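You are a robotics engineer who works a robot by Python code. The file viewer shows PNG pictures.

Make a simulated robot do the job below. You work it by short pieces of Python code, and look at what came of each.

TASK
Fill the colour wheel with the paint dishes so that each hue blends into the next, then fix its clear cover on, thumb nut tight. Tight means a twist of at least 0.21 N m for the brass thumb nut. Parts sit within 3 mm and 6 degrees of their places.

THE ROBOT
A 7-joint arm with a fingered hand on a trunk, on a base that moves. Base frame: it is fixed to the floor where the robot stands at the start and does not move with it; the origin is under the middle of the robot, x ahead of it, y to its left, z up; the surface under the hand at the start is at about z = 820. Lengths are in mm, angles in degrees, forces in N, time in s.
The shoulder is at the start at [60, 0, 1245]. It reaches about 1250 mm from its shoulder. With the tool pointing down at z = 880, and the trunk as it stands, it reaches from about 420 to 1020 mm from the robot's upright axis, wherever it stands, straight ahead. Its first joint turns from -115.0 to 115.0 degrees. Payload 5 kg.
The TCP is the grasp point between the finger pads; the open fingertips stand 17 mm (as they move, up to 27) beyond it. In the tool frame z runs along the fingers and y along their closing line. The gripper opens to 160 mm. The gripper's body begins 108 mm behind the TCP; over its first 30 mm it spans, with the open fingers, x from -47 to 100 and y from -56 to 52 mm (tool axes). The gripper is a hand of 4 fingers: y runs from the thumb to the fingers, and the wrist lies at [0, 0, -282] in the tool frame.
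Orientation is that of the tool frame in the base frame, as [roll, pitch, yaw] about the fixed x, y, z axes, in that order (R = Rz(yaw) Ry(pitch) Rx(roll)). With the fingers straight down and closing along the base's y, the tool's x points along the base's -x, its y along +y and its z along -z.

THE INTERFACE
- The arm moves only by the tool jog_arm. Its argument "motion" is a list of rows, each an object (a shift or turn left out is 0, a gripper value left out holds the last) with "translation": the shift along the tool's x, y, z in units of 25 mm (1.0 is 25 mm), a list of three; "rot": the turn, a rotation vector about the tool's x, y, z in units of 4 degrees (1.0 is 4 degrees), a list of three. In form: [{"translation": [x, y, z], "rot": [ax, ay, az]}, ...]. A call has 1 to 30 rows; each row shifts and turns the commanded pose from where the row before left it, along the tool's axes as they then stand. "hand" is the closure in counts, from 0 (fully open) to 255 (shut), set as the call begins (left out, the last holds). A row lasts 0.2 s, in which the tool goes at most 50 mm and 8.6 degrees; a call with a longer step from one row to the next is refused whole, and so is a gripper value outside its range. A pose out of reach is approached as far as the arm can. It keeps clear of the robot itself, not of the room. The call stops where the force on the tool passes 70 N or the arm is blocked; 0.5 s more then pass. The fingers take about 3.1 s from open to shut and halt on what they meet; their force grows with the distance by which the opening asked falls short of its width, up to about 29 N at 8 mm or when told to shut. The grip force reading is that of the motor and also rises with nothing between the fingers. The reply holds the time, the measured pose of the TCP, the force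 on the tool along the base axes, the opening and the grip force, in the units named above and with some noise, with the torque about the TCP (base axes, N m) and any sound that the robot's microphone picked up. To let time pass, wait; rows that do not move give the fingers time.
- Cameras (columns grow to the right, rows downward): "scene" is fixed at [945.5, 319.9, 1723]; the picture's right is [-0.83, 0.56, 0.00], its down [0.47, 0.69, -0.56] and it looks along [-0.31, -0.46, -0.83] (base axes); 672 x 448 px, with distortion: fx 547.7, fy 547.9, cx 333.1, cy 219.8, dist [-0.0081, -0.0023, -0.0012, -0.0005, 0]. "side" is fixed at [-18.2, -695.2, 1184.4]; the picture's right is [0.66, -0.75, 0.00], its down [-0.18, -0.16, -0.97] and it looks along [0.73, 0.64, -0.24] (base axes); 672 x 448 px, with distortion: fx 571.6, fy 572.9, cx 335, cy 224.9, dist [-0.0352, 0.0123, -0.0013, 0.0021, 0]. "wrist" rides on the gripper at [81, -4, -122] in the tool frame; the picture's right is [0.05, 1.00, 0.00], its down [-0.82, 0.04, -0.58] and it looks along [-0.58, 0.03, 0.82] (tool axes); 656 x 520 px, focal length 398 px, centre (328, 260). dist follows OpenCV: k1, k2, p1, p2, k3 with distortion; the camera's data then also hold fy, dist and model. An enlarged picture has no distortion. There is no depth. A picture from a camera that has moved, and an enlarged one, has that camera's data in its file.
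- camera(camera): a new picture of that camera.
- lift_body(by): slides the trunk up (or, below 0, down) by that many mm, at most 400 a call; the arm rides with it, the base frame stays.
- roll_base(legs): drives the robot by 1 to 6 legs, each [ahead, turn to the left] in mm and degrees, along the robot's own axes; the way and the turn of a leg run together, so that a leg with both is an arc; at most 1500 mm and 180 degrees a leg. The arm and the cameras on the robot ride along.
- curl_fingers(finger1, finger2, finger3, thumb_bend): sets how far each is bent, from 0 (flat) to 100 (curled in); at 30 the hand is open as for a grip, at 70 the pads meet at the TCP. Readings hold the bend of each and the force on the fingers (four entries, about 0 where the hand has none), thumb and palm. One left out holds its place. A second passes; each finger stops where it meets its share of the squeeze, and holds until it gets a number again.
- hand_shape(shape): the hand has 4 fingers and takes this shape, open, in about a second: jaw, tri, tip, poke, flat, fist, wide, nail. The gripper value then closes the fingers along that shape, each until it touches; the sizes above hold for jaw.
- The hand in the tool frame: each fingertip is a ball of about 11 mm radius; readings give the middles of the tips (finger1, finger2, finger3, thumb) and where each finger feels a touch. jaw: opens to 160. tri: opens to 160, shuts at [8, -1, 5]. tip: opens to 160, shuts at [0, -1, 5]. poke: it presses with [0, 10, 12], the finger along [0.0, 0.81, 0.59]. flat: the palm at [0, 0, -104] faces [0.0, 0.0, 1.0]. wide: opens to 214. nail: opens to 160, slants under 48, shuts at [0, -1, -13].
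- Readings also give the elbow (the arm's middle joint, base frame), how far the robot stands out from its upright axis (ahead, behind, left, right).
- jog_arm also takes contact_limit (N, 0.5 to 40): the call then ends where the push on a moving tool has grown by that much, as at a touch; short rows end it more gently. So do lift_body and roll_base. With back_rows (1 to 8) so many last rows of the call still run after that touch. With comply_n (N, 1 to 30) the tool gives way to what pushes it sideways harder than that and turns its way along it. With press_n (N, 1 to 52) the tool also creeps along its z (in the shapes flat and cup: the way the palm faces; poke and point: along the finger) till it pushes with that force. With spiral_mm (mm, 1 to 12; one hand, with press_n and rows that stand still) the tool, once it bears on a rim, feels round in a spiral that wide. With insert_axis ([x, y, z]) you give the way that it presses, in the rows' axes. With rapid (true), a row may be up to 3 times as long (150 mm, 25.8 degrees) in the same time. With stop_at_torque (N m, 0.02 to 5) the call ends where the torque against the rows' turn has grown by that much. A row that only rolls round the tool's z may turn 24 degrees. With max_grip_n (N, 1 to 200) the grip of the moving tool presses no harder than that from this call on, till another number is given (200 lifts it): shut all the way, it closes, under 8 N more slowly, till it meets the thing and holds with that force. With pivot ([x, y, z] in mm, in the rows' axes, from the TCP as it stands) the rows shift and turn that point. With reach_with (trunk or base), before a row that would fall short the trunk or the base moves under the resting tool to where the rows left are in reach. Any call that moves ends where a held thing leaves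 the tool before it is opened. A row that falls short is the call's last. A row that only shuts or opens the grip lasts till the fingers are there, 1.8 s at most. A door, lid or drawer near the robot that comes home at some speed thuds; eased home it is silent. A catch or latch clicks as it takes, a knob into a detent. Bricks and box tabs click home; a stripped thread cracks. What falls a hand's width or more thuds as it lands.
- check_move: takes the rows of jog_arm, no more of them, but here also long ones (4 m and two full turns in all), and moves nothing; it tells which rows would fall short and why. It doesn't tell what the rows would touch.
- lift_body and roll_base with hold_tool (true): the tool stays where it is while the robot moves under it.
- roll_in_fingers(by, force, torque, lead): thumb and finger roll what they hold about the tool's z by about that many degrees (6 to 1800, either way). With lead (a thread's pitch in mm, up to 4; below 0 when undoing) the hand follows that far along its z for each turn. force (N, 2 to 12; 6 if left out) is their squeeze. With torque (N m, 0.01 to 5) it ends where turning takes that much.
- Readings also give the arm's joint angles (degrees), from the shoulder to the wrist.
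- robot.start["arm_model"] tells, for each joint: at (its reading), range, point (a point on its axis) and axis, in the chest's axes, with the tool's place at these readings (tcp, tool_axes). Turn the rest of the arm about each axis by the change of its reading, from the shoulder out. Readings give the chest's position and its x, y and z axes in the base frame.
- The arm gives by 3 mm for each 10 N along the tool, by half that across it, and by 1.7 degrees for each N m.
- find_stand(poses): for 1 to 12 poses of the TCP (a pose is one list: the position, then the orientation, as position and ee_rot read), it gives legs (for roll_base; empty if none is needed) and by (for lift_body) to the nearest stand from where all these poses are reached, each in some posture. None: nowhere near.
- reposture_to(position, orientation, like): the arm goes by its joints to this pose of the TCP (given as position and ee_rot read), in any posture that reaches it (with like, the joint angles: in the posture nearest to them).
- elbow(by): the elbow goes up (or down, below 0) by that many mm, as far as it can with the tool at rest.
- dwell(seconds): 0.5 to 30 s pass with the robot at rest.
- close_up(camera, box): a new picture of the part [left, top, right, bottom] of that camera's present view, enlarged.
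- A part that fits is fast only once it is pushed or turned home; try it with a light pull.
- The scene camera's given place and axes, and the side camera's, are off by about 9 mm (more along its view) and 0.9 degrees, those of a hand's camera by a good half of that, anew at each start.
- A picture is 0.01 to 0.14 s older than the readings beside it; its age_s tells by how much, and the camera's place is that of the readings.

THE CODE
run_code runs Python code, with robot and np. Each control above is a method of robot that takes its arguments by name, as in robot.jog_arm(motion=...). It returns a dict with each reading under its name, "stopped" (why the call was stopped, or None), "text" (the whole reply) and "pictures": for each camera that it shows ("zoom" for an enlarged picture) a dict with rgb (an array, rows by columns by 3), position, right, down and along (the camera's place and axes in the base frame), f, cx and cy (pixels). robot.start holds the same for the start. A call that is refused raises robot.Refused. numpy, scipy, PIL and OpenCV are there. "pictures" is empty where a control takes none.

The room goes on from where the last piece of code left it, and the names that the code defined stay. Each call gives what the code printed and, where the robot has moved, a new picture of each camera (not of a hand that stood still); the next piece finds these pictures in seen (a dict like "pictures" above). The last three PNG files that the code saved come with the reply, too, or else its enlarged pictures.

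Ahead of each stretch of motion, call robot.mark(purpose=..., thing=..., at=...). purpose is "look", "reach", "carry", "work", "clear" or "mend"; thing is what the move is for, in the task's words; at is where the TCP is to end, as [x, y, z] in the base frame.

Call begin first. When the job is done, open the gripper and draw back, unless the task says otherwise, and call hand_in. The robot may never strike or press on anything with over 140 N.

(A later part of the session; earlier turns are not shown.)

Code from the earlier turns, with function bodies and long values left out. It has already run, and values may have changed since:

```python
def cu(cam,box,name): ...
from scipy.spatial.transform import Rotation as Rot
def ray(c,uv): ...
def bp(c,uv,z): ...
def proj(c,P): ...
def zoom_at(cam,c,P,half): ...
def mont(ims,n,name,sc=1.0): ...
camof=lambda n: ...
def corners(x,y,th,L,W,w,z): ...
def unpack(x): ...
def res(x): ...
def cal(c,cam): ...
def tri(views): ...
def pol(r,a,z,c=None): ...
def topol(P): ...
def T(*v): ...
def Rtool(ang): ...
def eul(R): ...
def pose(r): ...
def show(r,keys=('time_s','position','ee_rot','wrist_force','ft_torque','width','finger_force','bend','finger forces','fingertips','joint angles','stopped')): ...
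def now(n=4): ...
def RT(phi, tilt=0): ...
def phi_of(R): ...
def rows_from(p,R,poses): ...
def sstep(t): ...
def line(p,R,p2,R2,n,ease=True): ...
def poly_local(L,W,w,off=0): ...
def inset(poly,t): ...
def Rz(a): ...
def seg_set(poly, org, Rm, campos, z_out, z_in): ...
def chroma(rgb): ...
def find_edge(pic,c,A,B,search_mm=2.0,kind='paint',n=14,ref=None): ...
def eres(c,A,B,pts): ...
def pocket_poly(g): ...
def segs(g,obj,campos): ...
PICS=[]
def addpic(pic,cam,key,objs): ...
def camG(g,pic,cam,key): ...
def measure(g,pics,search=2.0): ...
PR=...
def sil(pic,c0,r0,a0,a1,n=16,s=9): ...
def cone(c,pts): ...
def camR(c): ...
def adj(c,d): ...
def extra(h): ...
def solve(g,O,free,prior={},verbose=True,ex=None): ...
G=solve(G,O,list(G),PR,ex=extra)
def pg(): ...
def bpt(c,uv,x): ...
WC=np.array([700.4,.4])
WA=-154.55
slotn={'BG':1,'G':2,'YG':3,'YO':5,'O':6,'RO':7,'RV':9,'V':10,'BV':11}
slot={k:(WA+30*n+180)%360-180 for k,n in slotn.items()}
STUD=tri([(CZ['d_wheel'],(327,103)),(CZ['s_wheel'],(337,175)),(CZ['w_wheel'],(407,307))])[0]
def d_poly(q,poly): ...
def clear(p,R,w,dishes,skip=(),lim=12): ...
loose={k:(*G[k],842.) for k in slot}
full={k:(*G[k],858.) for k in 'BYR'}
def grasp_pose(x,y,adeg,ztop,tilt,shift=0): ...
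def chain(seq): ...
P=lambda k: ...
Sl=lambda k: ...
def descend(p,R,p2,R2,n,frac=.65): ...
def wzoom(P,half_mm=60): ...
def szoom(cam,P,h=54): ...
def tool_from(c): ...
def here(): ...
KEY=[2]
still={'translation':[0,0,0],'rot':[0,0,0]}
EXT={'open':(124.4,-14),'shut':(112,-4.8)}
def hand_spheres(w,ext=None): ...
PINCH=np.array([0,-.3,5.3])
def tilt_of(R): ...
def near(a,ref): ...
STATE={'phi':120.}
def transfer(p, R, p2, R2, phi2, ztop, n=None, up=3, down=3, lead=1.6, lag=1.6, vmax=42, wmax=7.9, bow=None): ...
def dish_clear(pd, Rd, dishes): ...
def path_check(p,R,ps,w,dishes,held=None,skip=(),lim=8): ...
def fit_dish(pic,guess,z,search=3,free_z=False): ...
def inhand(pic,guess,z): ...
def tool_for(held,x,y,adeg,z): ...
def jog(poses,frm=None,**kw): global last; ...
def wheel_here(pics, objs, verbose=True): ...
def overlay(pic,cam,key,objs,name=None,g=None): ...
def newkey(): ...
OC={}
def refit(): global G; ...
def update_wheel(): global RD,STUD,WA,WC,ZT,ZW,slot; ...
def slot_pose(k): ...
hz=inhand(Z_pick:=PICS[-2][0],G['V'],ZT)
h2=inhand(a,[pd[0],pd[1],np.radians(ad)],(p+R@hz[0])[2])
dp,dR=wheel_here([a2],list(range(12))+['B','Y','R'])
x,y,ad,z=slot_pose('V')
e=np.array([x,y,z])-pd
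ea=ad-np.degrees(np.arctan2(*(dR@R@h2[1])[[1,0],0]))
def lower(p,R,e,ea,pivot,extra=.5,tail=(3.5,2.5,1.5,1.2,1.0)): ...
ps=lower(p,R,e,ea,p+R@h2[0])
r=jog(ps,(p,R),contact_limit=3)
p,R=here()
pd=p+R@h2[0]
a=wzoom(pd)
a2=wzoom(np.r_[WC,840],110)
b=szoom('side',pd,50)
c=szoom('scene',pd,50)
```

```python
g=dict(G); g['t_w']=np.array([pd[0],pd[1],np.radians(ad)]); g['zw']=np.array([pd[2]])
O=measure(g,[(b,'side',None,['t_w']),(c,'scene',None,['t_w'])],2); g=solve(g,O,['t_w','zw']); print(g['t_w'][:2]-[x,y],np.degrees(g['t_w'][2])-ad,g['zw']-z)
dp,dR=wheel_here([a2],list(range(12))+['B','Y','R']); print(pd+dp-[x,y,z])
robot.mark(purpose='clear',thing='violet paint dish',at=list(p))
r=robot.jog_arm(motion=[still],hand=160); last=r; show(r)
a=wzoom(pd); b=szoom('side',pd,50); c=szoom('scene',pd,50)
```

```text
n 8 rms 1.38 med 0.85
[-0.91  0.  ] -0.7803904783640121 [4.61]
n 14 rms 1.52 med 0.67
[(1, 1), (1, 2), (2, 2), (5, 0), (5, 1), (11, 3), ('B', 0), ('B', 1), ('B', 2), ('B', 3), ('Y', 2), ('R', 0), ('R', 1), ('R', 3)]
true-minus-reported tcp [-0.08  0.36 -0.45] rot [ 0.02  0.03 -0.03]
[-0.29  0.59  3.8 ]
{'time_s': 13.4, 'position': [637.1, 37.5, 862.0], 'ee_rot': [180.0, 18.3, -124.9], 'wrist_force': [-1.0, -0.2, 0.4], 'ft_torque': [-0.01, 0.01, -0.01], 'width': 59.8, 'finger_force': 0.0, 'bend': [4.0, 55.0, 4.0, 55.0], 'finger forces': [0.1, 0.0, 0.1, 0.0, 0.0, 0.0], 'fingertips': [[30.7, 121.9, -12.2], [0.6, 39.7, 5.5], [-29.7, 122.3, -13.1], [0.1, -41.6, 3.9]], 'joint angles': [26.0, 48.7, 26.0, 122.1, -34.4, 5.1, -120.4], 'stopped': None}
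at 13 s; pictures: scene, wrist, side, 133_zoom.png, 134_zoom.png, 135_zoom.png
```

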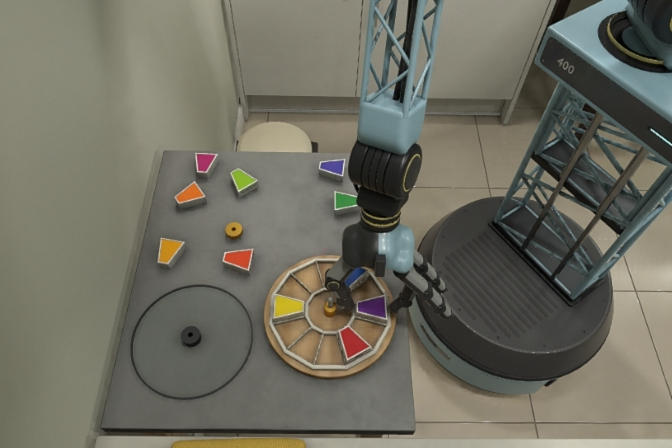

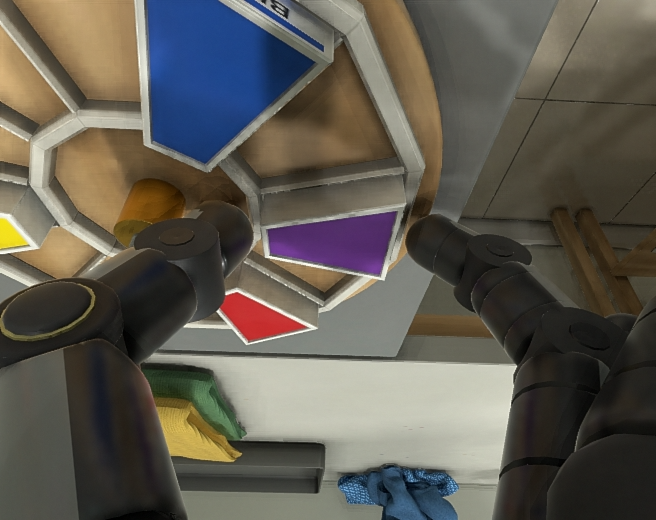

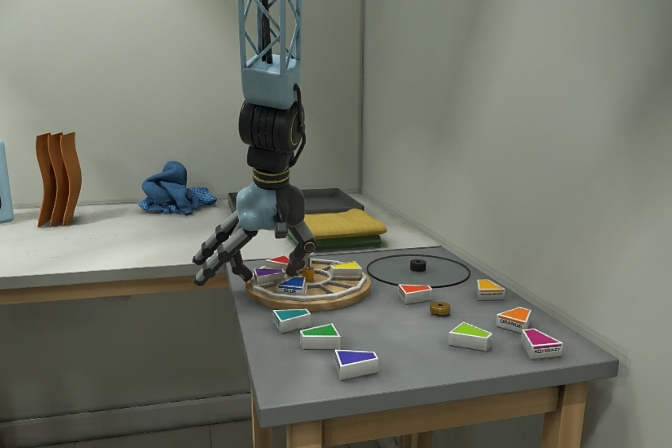

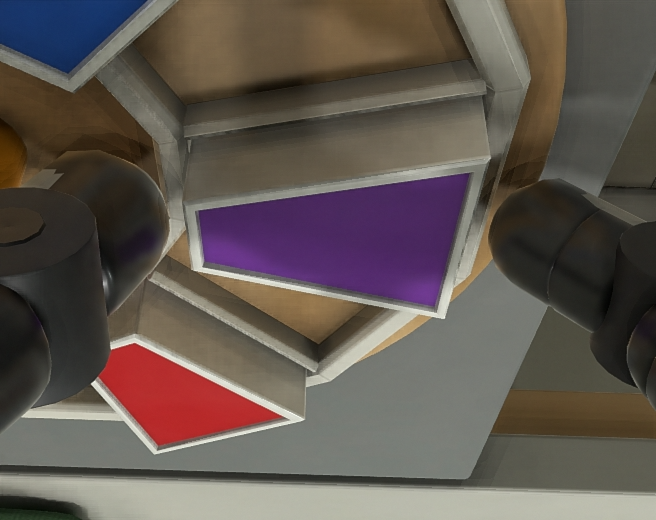

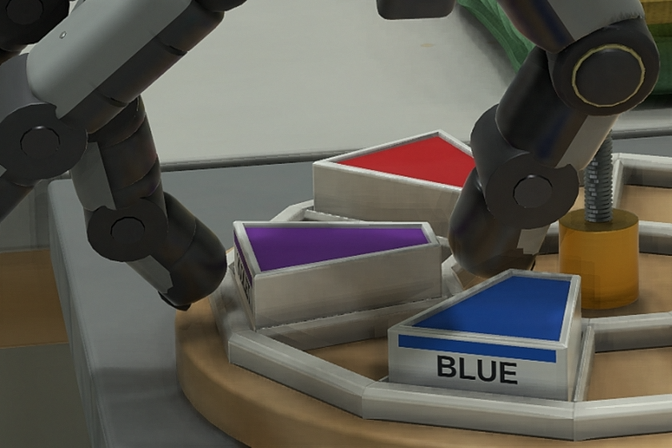

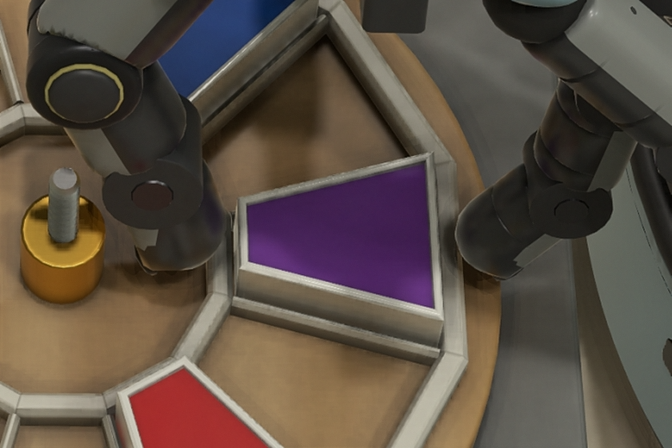

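```python
def seat(k,pics=None):
    x,y,ad,z=slot_pose(k); P=np.array([x,y,z]); g=dict(G); g['t_w']=np.array([x,y,np.radians(ad)]); g['zw']=np.array([z])
    pl=[(szoom('side',P,50),'side',None,['t_w']),(szoom('scene',P,50),'scene',None,['t_w'])]
    for s in(2.5,1.5):
        O=measure(g,pl,s)
        if len(O)<3: print(k,'not seen'); return
        g=solve(g,O,['t_w','zw'],{'t_w':(g['t_w'].copy(),np.array([5,5,.1])),'zw':(np.array([z]),np.array([3.]))},verbose=False)
    print(k,'seat: off',g['t_w'][:2]-[x,y],'deg',round(np.degrees(g['t_w'][2])-ad,1),'dz',g['zw']-z,'edges',[(o[1][:2],o[4]) for o in O])
    full[k+'_w']=(*g['t_w'],858.)
seat('V')
ROLL=2.0; DEPTH=3.8
def grasp_pose(x,y,adeg,ztop,tilt,shift=0):
    R=Rtool(adeg)@Rot.from_euler('x',-ROLL,degrees=True).as_matrix()@Rot.from_euler('y',-tilt,degrees=True).as_matrix()
    return np.array([x,y,ztop-DEPTH])+Rtool(adeg)[:,0]*shift*np.sign(tilt)-R@PINCH,R
def plan_pick(k,phi,tilt,shift=2,ztop=905,**kw):
    p,R=here(); pg_,Rg=grasp_pose(*G[k][:2],np.degrees(G[k][2]),ZT,tilt,shift)
    kw.setdefault('up',4); kw.setdefault('down',5); kw.setdefault('lead',2.0); kw.setdefault('lag',2.8)
    ps,ph=transfer(p,R,pg_,Rg,phi,ztop,**kw)
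    print(k,'rows',len(ps),'phi',round(ph),path_check(p,R,ps,63.5,{**loose,**full}))
    print(robot.check_move(motion=rows_from(p,R,ps[:30]))['text'].split('fingertips at')[0])
    return dict(k=k,p=p,R=R,ps=ps,ph=ph)
def run_path(pl,**kw):
    ps=pl['ps']; frm=(pl['p'],pl['R'])
    while ps:
        n=len(ps) if len(ps)<=30 else 30
        r=jog(ps[:n],frm,**kw); frm=ps[n-1]; ps=ps[n:]; kw.pop('hand',None)
        if r['stopped']: break
    STATE['phi']=pl['ph']; print(r['joint angles'],r['elbow']); return r
def go_pick(pl,thing,**kw):
    robot.mark(purpose='reach',thing=thing,at=list(pl['ps'][-1][0])); return run_path(pl,**kw)
def check_grasp(k,tilt,shift=2):
    a=wzoom(np.r_[G[k][:2],ZT]); d,z=fit_dish(a,G[k],ZT,3,True); p,R=tool_from(a)
    pg_,Rg=grasp_pose(*d[:2],np.degrees(d[2]),z,tilt,shift)
    print('dish',d[:2]-G[k][:2],round(np.degrees(d[2]-G[k][2]),1),round(z-ZT,2),'needed shift',pg_-p,'rot',np.degrees(Rot.from_matrix(Rg@R.T).as_rotvec()))
    return pg_,Rg,d,z
pl=plan_pick('BV',140,-20)
```

```text
V seat: off [-0.03  0.3 ] deg 0.3 dz [0.02] edges [('si', 0), ('si', 1), ('si', 2), ('si', 3), ('sc', 0), ('sc', 1), ('sc', 2), ('sc', 3)]
BV rows 16 phi 140 {'hub': (3.7, 'thumb', 0), 'V_w': (5.8, 'fing', 0), 'stud': (4.5, 'thumb2', 0), 'BV': (4.2, 'fing', 15)}
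every row is in reach
at 13 s; pictures: scene, wrist, side, 137_zoom.png, 138_zoom.png
```

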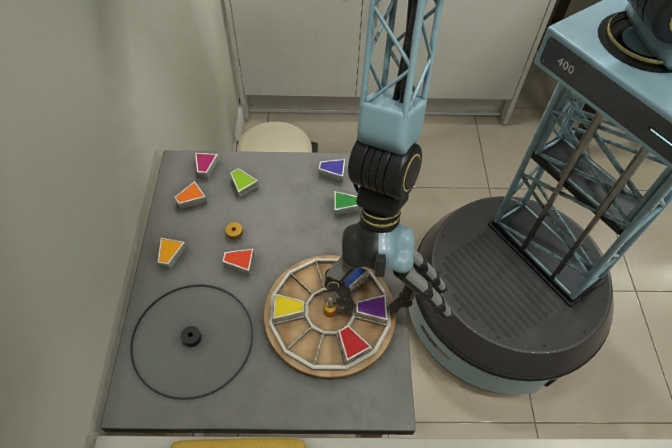

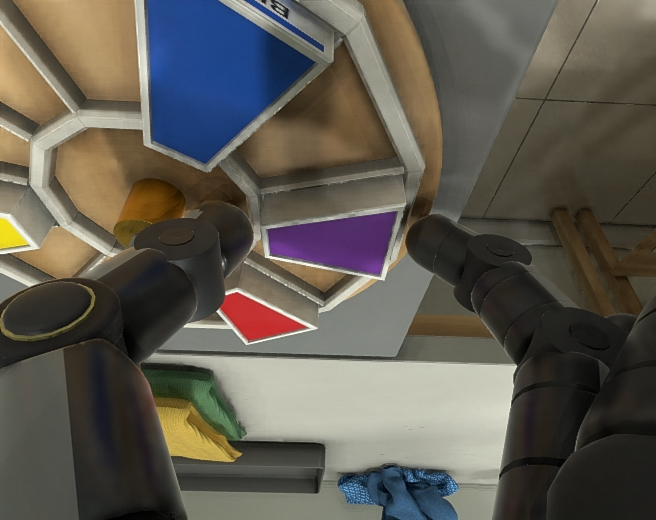

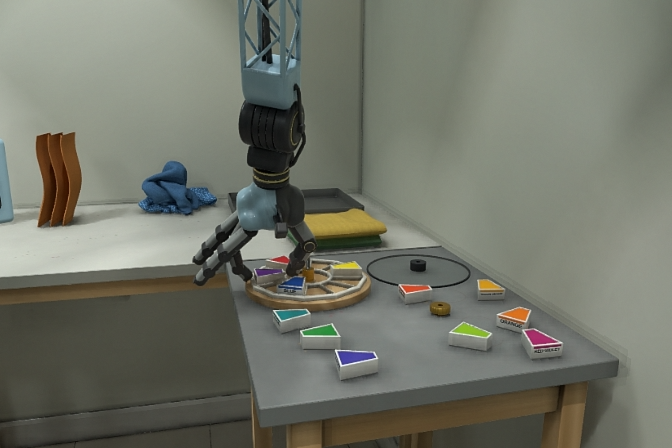

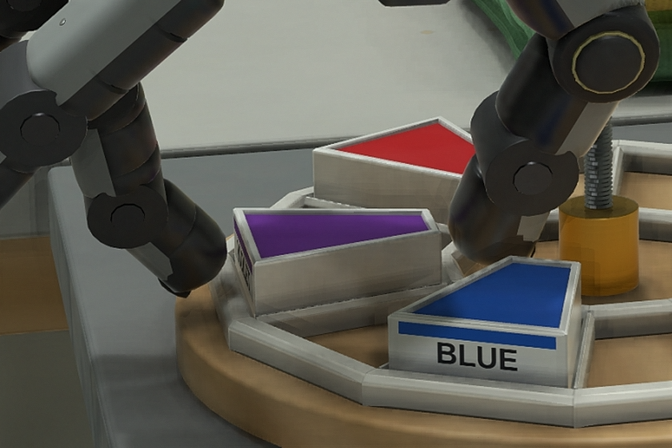

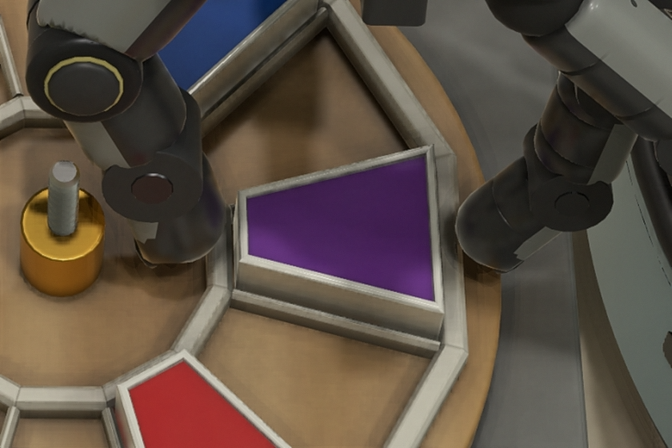

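```python
r=go_pick(pl,'blue-violet paint dish',hand=154)
pg_,Rg,d,z=check_grasp('BV',-20); b=szoom('side',np.r_[d[:2],845],60); print(r['position'],r['fingertips'])
```

```text
t 17.1 pos [ 519.79 -266.37  842.58] err [ 2.38 -1.08 -0.82] roterr [-0.11  0.22  0.07] F [-0.1, 0.7, 2.4] w 62.8 gf 0.1 bend [2.0, 54.0, 2.0, 54.0] ff [0.1, 0.0, 0.1, 0.0, 3.0, 0.0] stop None
[26.4, 49.2, 7.0, 116.4, -47.6, 32.7, -117.4] [429.0, -175.8, 1539.4]
n 4 rms 0.16 med 0.16
dish [ 0.8  -1.14] -0.2 -0.8 needed shift [-1.57 -0.07  0.02] rot [ 0.11 -0.22 -0.25]
[519.1, -264.3, 841.6] [[29.6, 123.9, -14.6], [-0.4, 41.6, 6.5], [-30.4, 123.8, -13.8], [-0.4, -43.3, 4.4]]
at 17 s; pictures: scene, wrist, side, 145_zoom.png, 146_zoom.png
```

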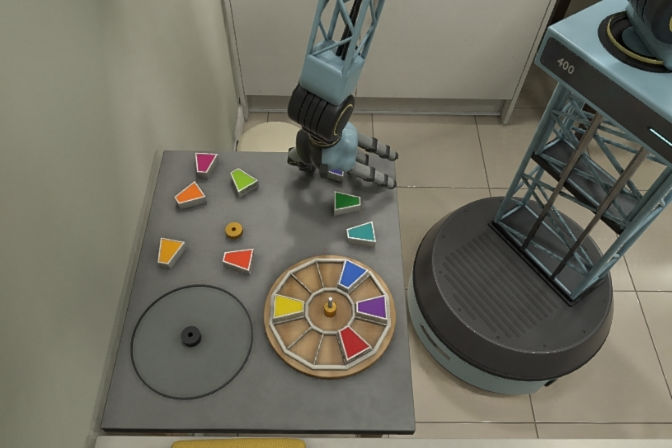

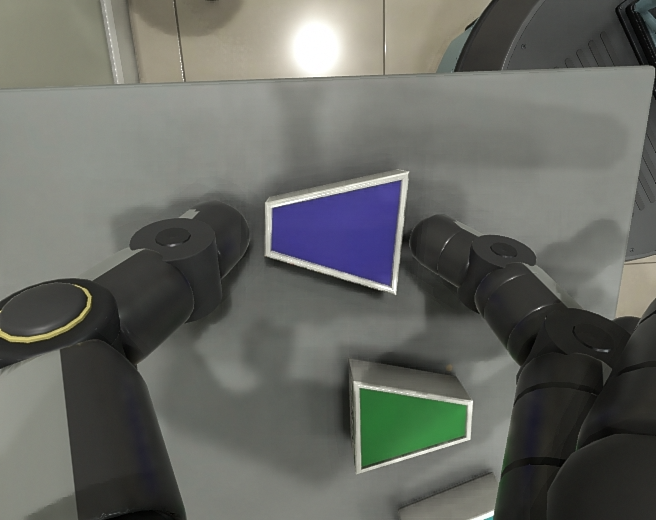

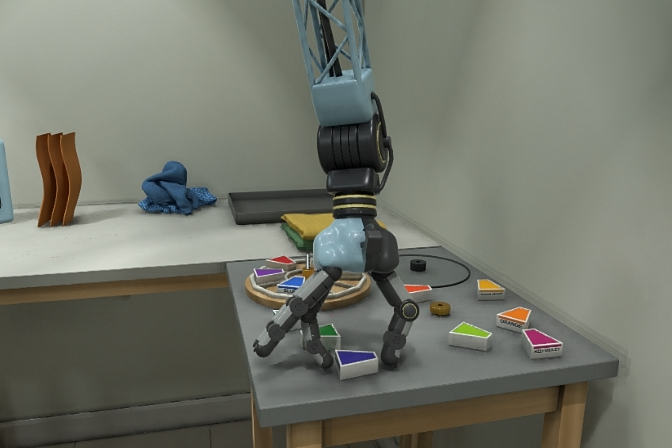

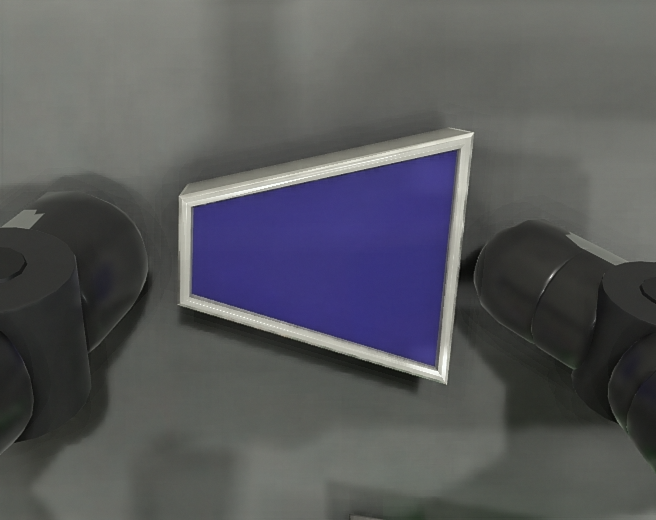

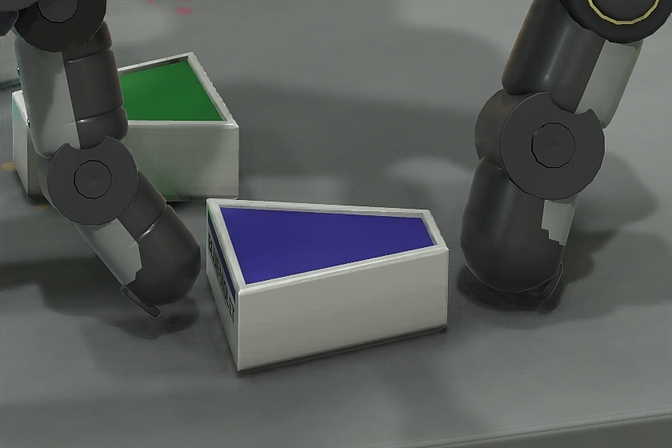

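```python
print(r['text'].split('fingertips')[1][:260])
DEPTH=3.2; ROLL=1.5
def close_on(pg_,hand=186,**kw):
    global last
    p,R=here(); d=pg_-p
    rows=[still] if np.linalg.norm(d)<.7 else [{'translation':list(map(float,R.T@d/25)),'rot':[0,0,0]},still]
    r=robot.jog_arm(motion=rows,hand=hand,**kw); last=r
    print({k:r.get(k) for k in('time_s','wrist_force','width','finger_force','bend','finger forces','fingertips','touch','stopped')}); return r
robot.mark(purpose='reach',thing='blue-violet paint dish',at=list(pg_+[0,0,.8]))
r=close_on(pg_+[0,0,.8])
def grab_state(k):
    a=wzoom(np.r_[G[k][:2],ZT]); d,z=fit_dish(a,G[k],ZT,3.5,True); p,R=tool_from(a)
    held=(R.T@(np.r_[d[:2],z]-p),R.T@Rz(d[2])); ft=last['fingertips']
    print('held',held[0],'depth finger/thumb',[round(float(z-(p+R@ft[i])[2]),1) for i in(1,3)],'yaw',round(np.degrees(d[2])-phi_of(R),1)); return held
held=grab_state('BV')
```

```text
: [[29.6, 123.9, -14.6], [-0.4, 41.6, 6.5], [-30.4, 123.8, -13.8], [-0.4, -43.3, 4.4]]
touch: [-, -, -, [-7.5, -48.0, 18.2]]
joint angles: [26.4, 49.2, 7.0, 116.4, -47.6, 32.7, -117.4]
elbow: [429.0, -175.8, 1539.4]
joints allow a turn about the tool's z of: [
{'time_s': 18.0, 'wrist_force': [0.5, 0.7, 1.2], 'width': 48.9, 'finger_force': 10.4, 'bend': [2.0, 58.0, 2.0, 58.0], 'finger forces': [0.0, 1.3, 0.0, 0.0, 2.3, 0.0], 'fingertips': [[29.6, 123.9, -14.6], [-0.3, 35.9, 7.0], [-30.4, 123.8, -13.8], [-0.2, -37.9, 3.9]], 'touch': [None, [0.4, 26.3, 5.9], None, [-4.2, -34.0, 11.3]], 'stopped': None}
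n 4 rms 0.18 med 0.17
held [ 3.23 -0.15  2.65] depth finger/thumb [4.0, 3.8] yaw -0.3
at 18 s; pictures: scene, wrist, side, 151_zoom.png
```

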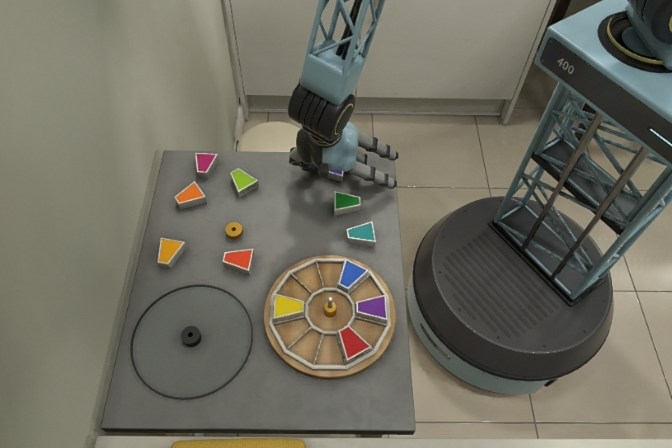

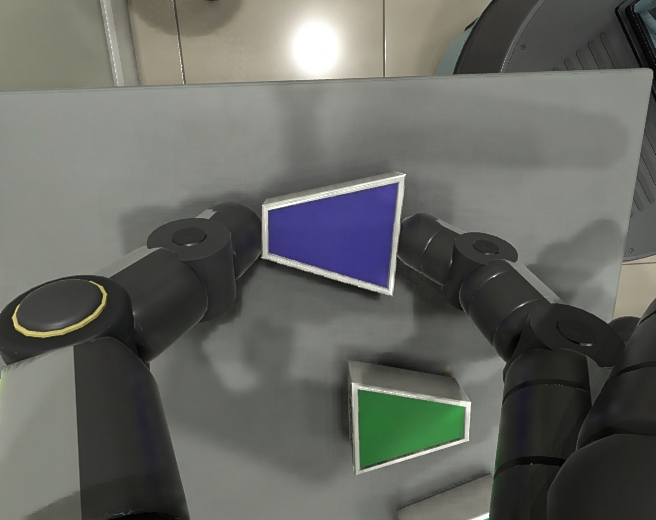

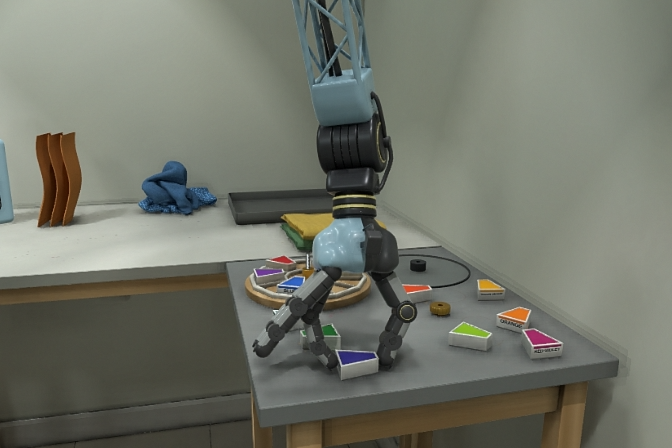

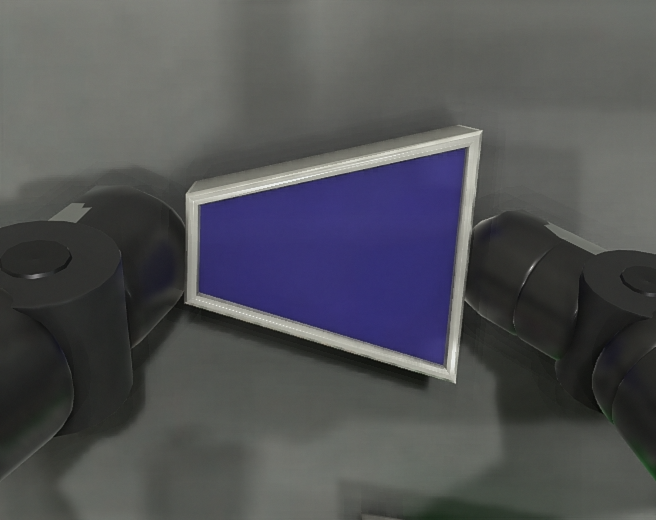

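```python
r=robot.dwell(seconds=.5); last=r; print({k:r.get(k) for k in('time_s','wrist_force','width','finger_force','bend','finger forces','fingertips','touch','stopped')})
held=grab_state('BV')
```

```text
{'time_s': 18.5, 'wrist_force': [0.3, -1.1, 0.2], 'width': 48.0, 'finger_force': 11.8, 'bend': [11.0, 59.0, 11.0, 58.0], 'finger forces': [0.0, 10.4, 0.1, 0.1, 11.4, 0.0], 'fingertips': [[29.7, 114.1, -5.8], [0.2, 32.8, 6.5], [-30.8, 113.7, -5.9], [-0.5, -37.2, 4.6]], 'touch': [None, [-0.2, 25.7, 5.9], None, [-1.2, -28.1, 4.9]], 'stopped': None}
n 4 rms 0.08 med 0.07
held [ 3.24 -0.7   2.06] depth finger/thumb [4.0, 5.0] yaw -0.4
at 19 s; pictures: scene, wrist, side, 155_zoom.png
```

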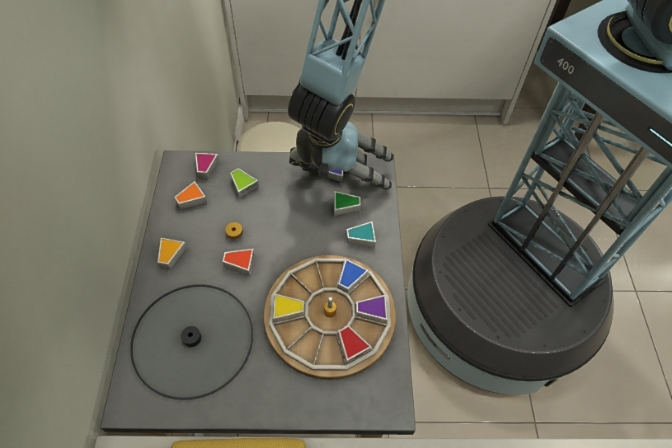

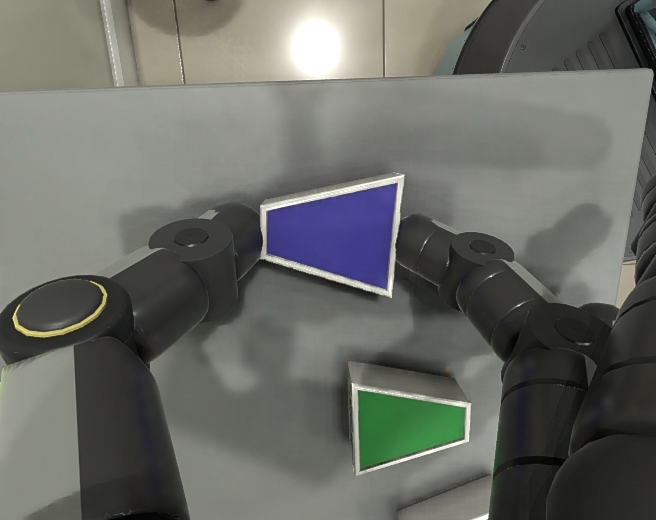

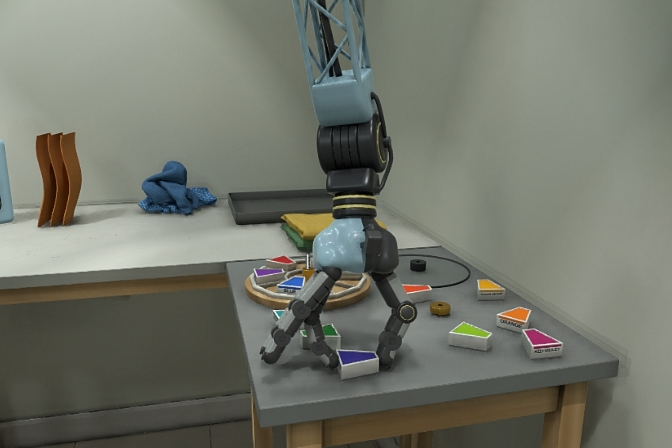

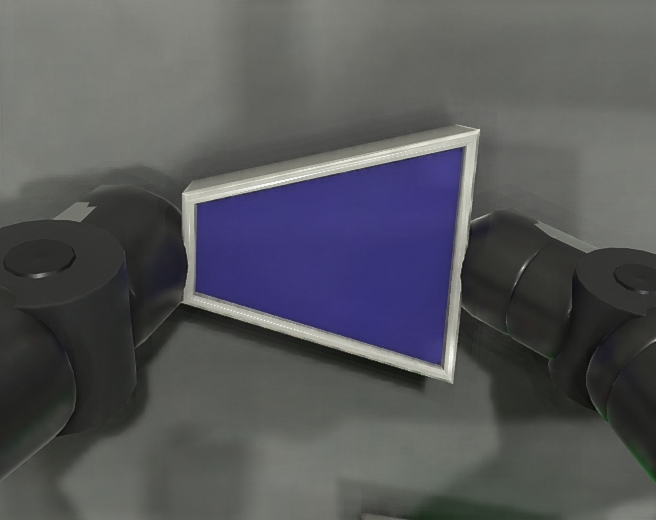

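```python
EXT['shut']=(95,4.3)
NAMES={'BV':'blue-violet','RO':'red-orange','YG':'yellow-green','G':'green','BG':'blue-green','O':'orange','YO':'yellow-orange','RV':'red-violet','V':'violet'}
def plan_carry(k,held,phi,ztop=900,hover=23,frm=None,**kw):
    p,R=here() if frm is None else frm; x,y,ad,z=slot_pose(k); p2,R2=tool_for(held,x,y,ad,z+hover)
    kw.setdefault('up',4); kw.setdefault('down',3); kw.setdefault('lead',1.8); kw.setdefault('lag',1.2)
    ps,ph=transfer(p,R,p2,R2,phi,ztop,**kw); ds={a:b for a,b in {**loose,**full}.items() if a!=k}
    print(k,'rows',len(ps),'phi',round(ph),'start',clear(p,R,48,ds,(),6),'path',path_check(*ps[0],ps[1:],48,ds,held),'seat',clear(*tool_for(held,x,y,ad,z+2),48,ds,(),6))
    if frm is None: print(robot.check_move(motion=rows_from(p,R,ps[:30]))['text'].split('fingertips at')[0])
    return dict(k=k,p=p,R=R,ps=ps,ph=ph,end=tool_for(held,x,y,ad,z)[0])
def go_carry(pl,**kw):
    robot.mark(purpose='carry',thing=NAMES[pl['k']]+' paint dish',at=list(pl['end'])); r=run_path(pl,**kw); loose.pop(pl['k'],None); return r
def over_slot(k,held):
    p,R=here(); x,y,ad,z=slot_pose(k); pd=p+R@held[0]
    a=wzoom(pd); a2=wzoom(np.r_[(WC+np.array([x,y]))/2,840],130)
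    d,zz=fit_dish(a,[pd[0],pd[1],np.radians(ad)],pd[2],3.5,True); h2=(R.T@(np.r_[d[:2],zz]-p),R.T@Rz(d[2])); print('in-hand change',h2[0]-held[0])
    objs=[i for i in range(12) if i not in(0,4,8) and not any(slotn[q[:-2]]==i for q in full if q.endswith('_w'))]+['B','Y','R']+[q for q in full if q.endswith('_w') and q in G]
    dp,dR=wheel_here([a2],objs); pd=np.r_[d[:2],zz]+dp; e=np.array([x,y,z])-pd; ea=ad-np.degrees(d[2])-np.degrees(Rot.from_matrix(dR).as_rotvec()[2]); ea=(ea+180)%360-180
    b=szoom('side',pd,50); c=szoom('scene',pd,50)
    g=dict(G); g['t_w']=np.array([pd[0],pd[1],np.radians(ad)]); g['zw']=np.array([pd[2]])
    O=measure(g,[(b,'side',None,['t_w']),(c,'scene',None,['t_w'])],2.5)
    if len(O)>=3:
        g=solve(g,O,['t_w','zw'],{'t_w':(g['t_w'].copy(),np.array([3,3,.1])),'zw':(g['zw'].copy(),np.array([2.]))},verbose=False)
        print('fixed cams say e',np.array([x,y,z])-np.r_[g['t_w'][:2],g['zw']],round(ad-np.degrees(g['t_w'][2]),1),[(o[1][:2],o[4]) for o in O])
    print('wrist says e',e,round(ea,2)); overlay(a2,'wrist',KEY[0]-1,objs,'a.png')
    return dict(k=k,p=p,R=R,e=e,ea=ea,piv=p+R@h2[0],held=h2)
G['V_w']=np.array(full['V_w'][:3])
pl=plan_carry('BV',held,175.5)
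r=go_carry(pl); ov=over_slot('BV',held)
```

```text
BV rows 13 phi 176 start {'table': (-0.2, 'ext-30')} path {'d_B': (4.6, 11), 'd_V_w': (4.9, 11)} seat {'V_w': (2.9, 'thumb')}
every row is in reach

t 21.5 pos [628.65   7.69 883.55] err [-0.01 -0.25  1.38] roterr [ 0.2  -0.02  0.01] F [0.3, 1.0, -1.3] w 48.1 gf 12.3 bend [27.0, 59.0, 27.0, 58.0] ff [0.0, 10.6, 0.0, 0.1, 10.7, 0.1] stop None
[4.7, 47.4, 18.1, 113.3, -53.4, 41.3, -120.5] [454.3, -16.8, 1551.3]
n 3 rms 0.05 med 0.03
in-hand change [ 0.06  0.08 -0.08]
n 16 rms 1.22 med 0.47
[(1, 0), (1, 1), (2, 1), (3, 1), (5, 1), (9, 3), ('B', 0), ('B', 1), ('B', 2), ('B', 3), ('Y', 2), ('Y', 3), ('R', 0), ('R', 1), ('V_w', 0), ('V_w', 3)]
true-minus-reported tcp [-0.85  0.53  0.21] rot [0.03 0.18 0.03]
fixed cams say e [  0.29  -0.5  -24.77] -0.4 [('si', 0), ('si', 1), ('si', 2), ('si', 3)]
wrist says e [  0.94  -0.27 -24.68] -0.11
at 22 s; pictures: scene, wrist, side, a.png
```

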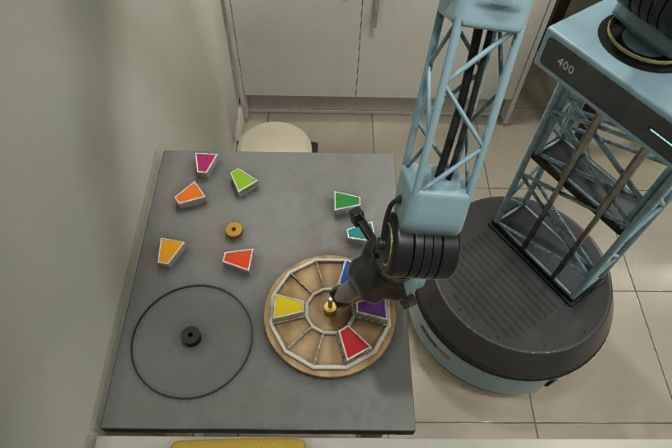

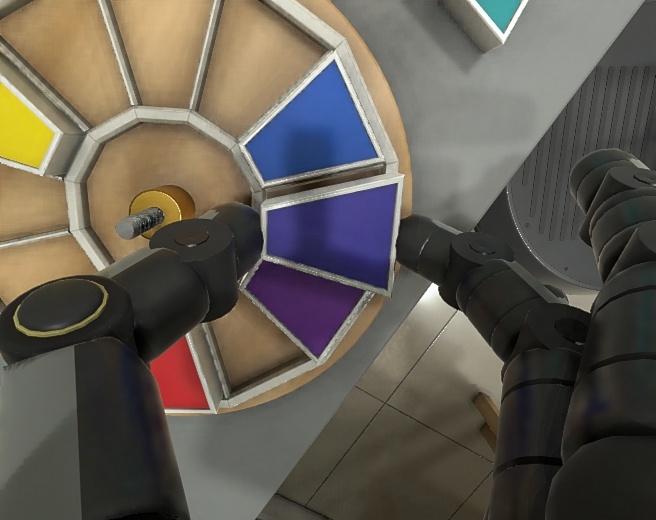

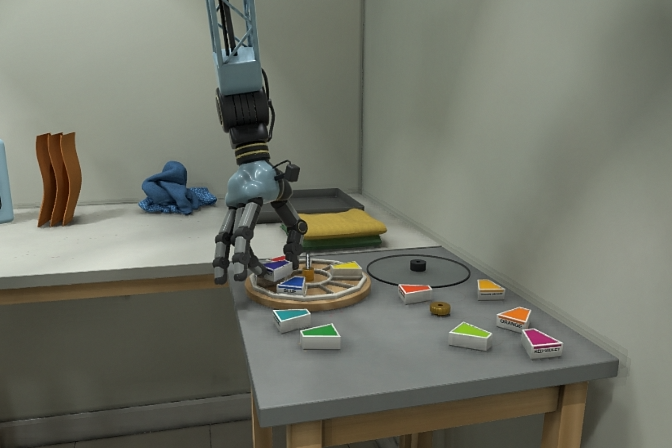

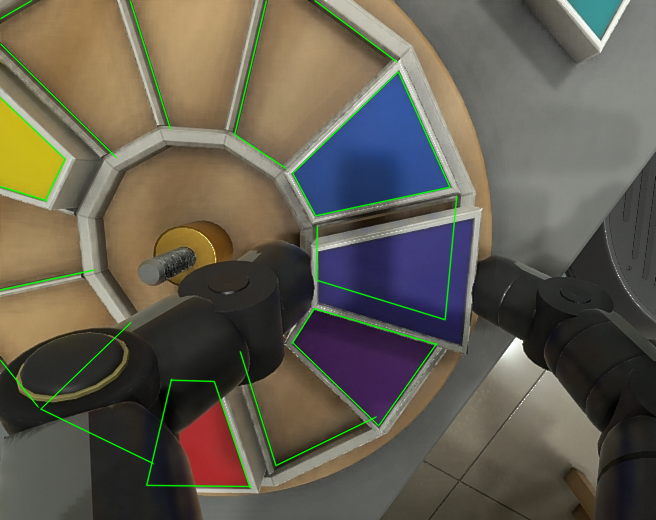

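```python
def put(ov,extra=-.5):
    ps=lower(ov['p'],ov['R'],ov['e'],ov['ea'],ov['piv'],extra=extra)
    robot.mark(purpose='carry',thing=NAMES[ov['k']]+' paint dish',at=list(ps[-1][0]))
    r=jog(ps,(ov['p'],ov['R']),contact_limit=3); print(r['touch'])
    p,R=here(); left=-ov['e'][2]+(p[2]-ov['p'][2]); print('above floor by',round(left,1)); 
    x,y,ad,z=slot_pose(ov['k']); a=wzoom([x,y,z],80); b=szoom('side',[x,y,z],50); return left
left=put(ov)
```

```text
t 23.8 pos [629.84   6.74 861.33] err [ 0.25 -0.68  1.95] roterr [ 0.15 -0.1   0.17] F [-0.6, 0.7, 0.7] w 48.1 gf 12.1 bend [27.0, 59.0, 27.0, 58.0] ff [0.0, 11.8, 0.0, 0.1, 10.8, 0.0] stop stopped in row 8: the force on the tool changed by as much as was asked; the commanded pose now lies on the row's line, as far along as the tool got
[None, [-1.1, 26.9, 8.5], None, [0.1, -27.4, 3.2]]
above floor by 2.5
at 24 s; pictures: scene, wrist, side, 173_zoom.png, 174_zoom.png
```

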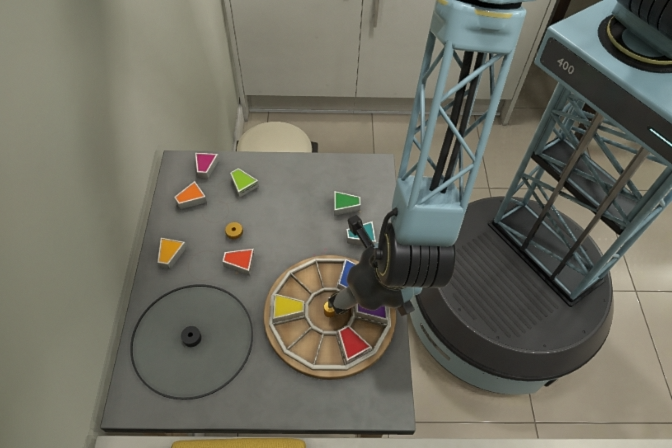

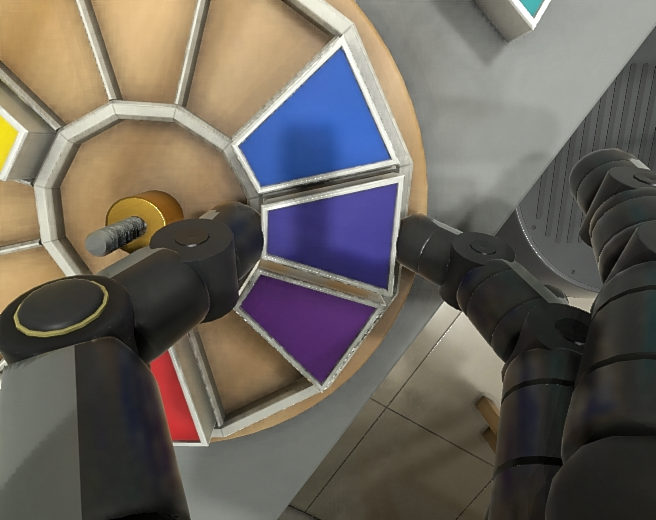

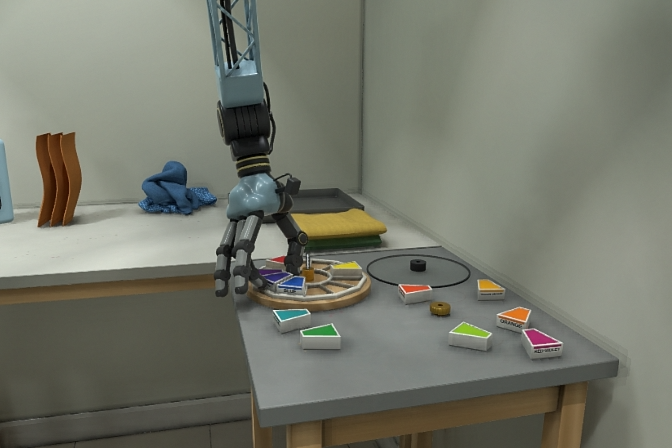

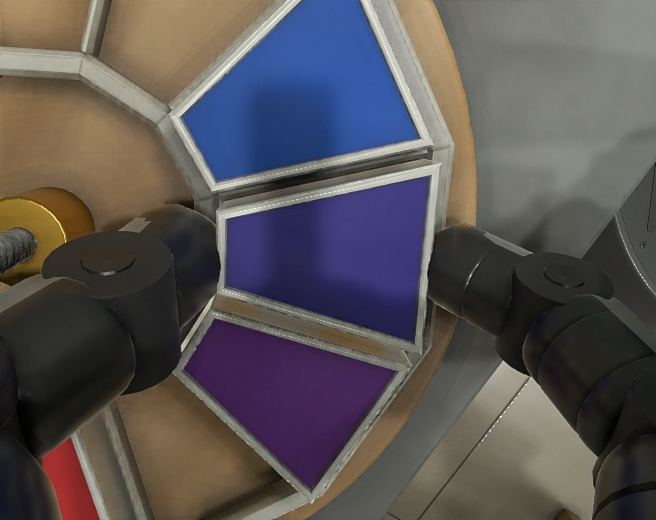

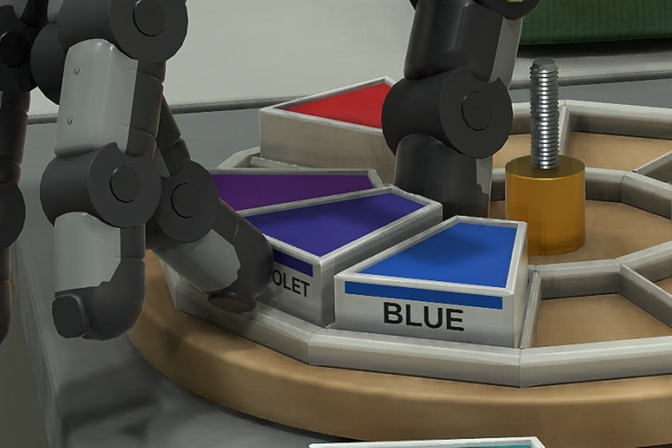

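```python
def release(k):
    global last
    robot.mark(purpose='clear',thing=NAMES[k]+' paint dish',at=list(here()[0]))
    r=robot.jog_arm(motion=[still],hand=154); last=r; print({q:r.get(q) for q in('time_s','wrist_force','width','bend','finger forces','stopped')})
    x,y,ad,z=slot_pose(k); a=wzoom([x,y,z],110)
    kk=newkey(); g=dict(G); objs=[i for i in range(12) if i not in(0,4,8,slotn[k]) and not any(slotn[q[:-2]]==i for q in full if q.endswith('_w'))]+['B','Y','R']+[q for q in full if q.endswith('_w')]
    dp,dR=wheel_here([a],objs,False); d,zz=fit_dish(a,[x-dp[0],y-dp[1],np.radians(ad)],z-dp[2],3,True)
    print(k,'seat',np.r_[d[:2],zz]+dp-[x,y,z],round(np.degrees(d[2])-ad,1))
    G[k+'_w']=np.r_[d[:2]+dp[:2],d[2]]; full[k+'_w']=(*G[k+'_w'],858.)
release('BV')
BEND={2:(124.4,-14),12:(112,-4.8),20:(103,.3),27:(95,4.3)}
def study(k,tilts,rest,shift=2):
    ds={**{q:loose[q] for q in rest},**full}
    for t in tilts:
        pp=grasp_pose(*G[k][:2],np.degrees(G[k][2]),ZT,t,shift); out=[]
        for b in BEND:
            EXT['shut']=BEND[b]; out.append((b,clear(*pp,63.5 if b==2 else 48,ds,(k,),6)))
        EXT['shut']=BEND[27]
        print(k,t,out,'| place',clear(*grasp_pose(*slot_pose(k),t,shift),48,ds,(k,),6))
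study('RO',(15,20,25),['YG','G','BG','O','YO','RV'])
study('YG',(-20,),['G','BG','O','YO','RV'])
study('G',(-20,),['BG','O','YO','RV'])
study('BG',(-20,20),['O','YO','RV'])
study('O',(-20,-24),['YO','RV'])
study('YO',(-24,-27),['RV'])
study('RV',(-20,),[])
```

```text
{'time_s': 25.3, 'wrist_force': [0.1, 0.1, -0.5], 'width': 62.8, 'bend': [2.0, 55.0, 2.0, 54.0], 'finger forces': [0.0, 0.0, 0.0, 0.0, 0.0, 0.1], 'stopped': None}
n 14 rms 2.63 med 0.7
n 4 rms 0.3 med 0.3
BV seat [ 0.34 -0.21 -1.07] -0.0
RO 15 [(2, {}), (12, {'ring': (3.0, 'ext-30')}), (20, {'board': (5.8, 'ext-30'), 'ring': (-2.2, 'ext-30')}), (27, {'board': (1.7, 'ext-30'), 'ring': (-6.3, 'ext-30'), 'table': (2.2, 'ext30')})] | place {'R': (3.2, 'thumb'), 'stud': (4.3, 'thumb2')}
RO 20 [(2, {}), (12, {'ring': (5.2, 'ext-30')}), (20, {'ring': (0.2, 'ext-30'), 'table': (3.7, 'ext30')}), (27, {'board': (4.2, 'ext-30'), 'ring': (-3.8, 'ext-30'), 'table': (-0.3, 'ext30')})] | place {'R': (3.1, 'thumb')}
RO 25 [(2, {}), (12, {'table': (5.9, 'ext30')}), (20, {'ring': (2.4, 'ext-30'), 'table': (1.1, 'ext30')}), (27, {'ring': (-1.4, 'ext-30'), 'table': (-2.8, 'ext30')})] | place {'R': (3.1, 'thumb')}
YG -20 [(2, {}), (12, {}), (20, {'table': (3.7, 'ext-30')}), (27, {'table': (-0.3, 'ext-30')})] | place {}
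G -20 [(2, {}), (12, {}), (20, {'table': (3.7, 'ext-30')}), (27, {'table': (-0.3, 'ext-30')})] | place {}
BG -20 [(2, {}), (12, {}), (20, {'table': (3.7, 'ext-30')}), (27, {'table': (-0.3, 'ext-30')})] | place {'B': (2.9, 'thumb')}
BG 20 [(2, {}), (12, {}), (20, {'table': (3.7, 'ext30')}), (27, {'table': (-0.3, 'ext30')})] | place {}
O -20 [(2, {}), (12, {}), (20, {'table': (3.7, 'ext-30')}), (27, {'table': (-0.3, 'ext-30')})] | place {}
O -24 [(2, {}), (12, {}), (20, {'table': (1.6, 'ext-30')}), (27, {'table': (-2.3, 'ext-30')})] | place {}
YO -24 [(2, {}), (12, {}), (20, {'table': (1.6, 'ext-30')}), (27, {'table': (-2.3, 'ext-30')})] | place {'Y': (3.2, 'thumb')}
YO -27 [(2, {}), (12, {'table': (4.8, 'ext-30')}), (20, {'table': (0.1, 'ext-30')}), (27, {'table': (-3.7, 'ext-30')})] | place {'Y': (3.1, 'thumb')}
RV -20 [(2, {}), (12, {}), (20, {'table': (3.7, 'ext-30')}), (27, {'table': (-0.3, 'ext-30')})] | place {'R': (3.3, 'thumb')}
at 25 s; pictures: scene, wrist, side, 179_zoom.png
```

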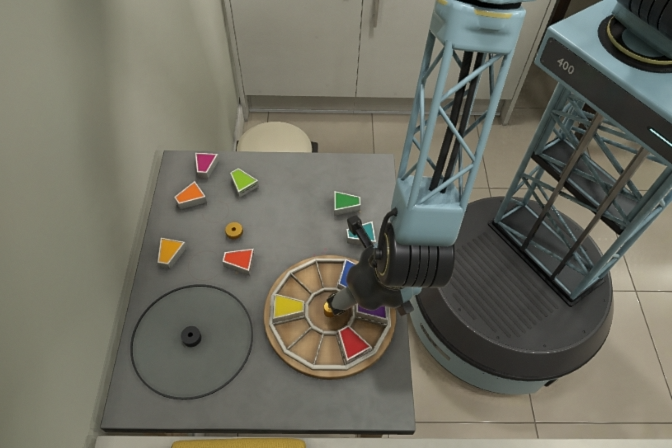

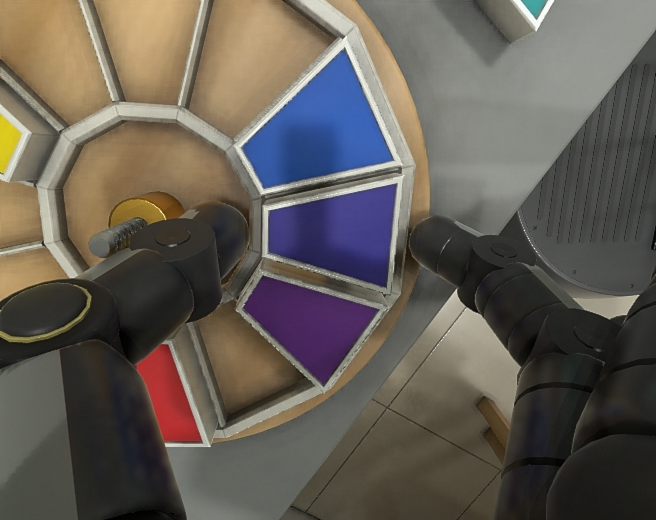

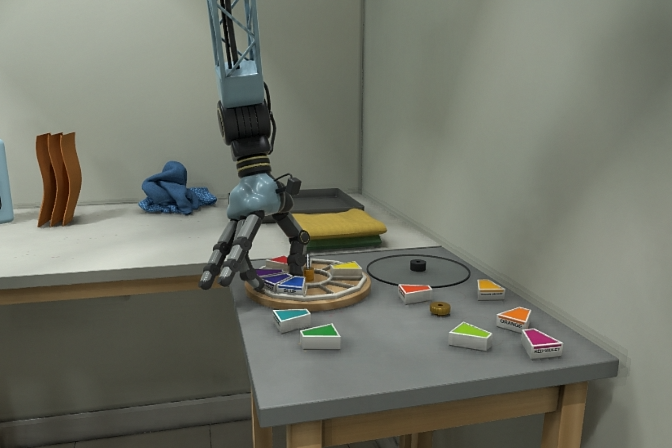

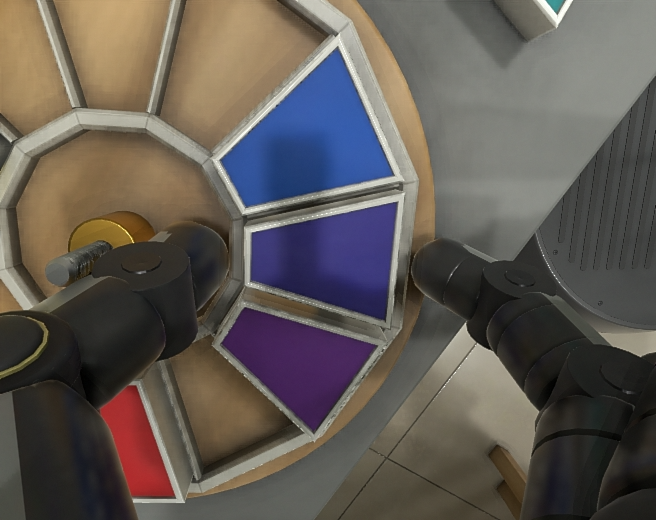

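```python
pl=plan_pick('RO',140,20)
```

```text
RO rows 15 phi 140 {'stud': (1.2, 'thumb2', 0), 'hub': (0.6, 'thumb', 0), 'BV_w': (4.0, 'fing', 0), 'RO': (5.7, 'fing', 14)}
every row is in reach
at 25 s; pictures: scene, wrist, side
```

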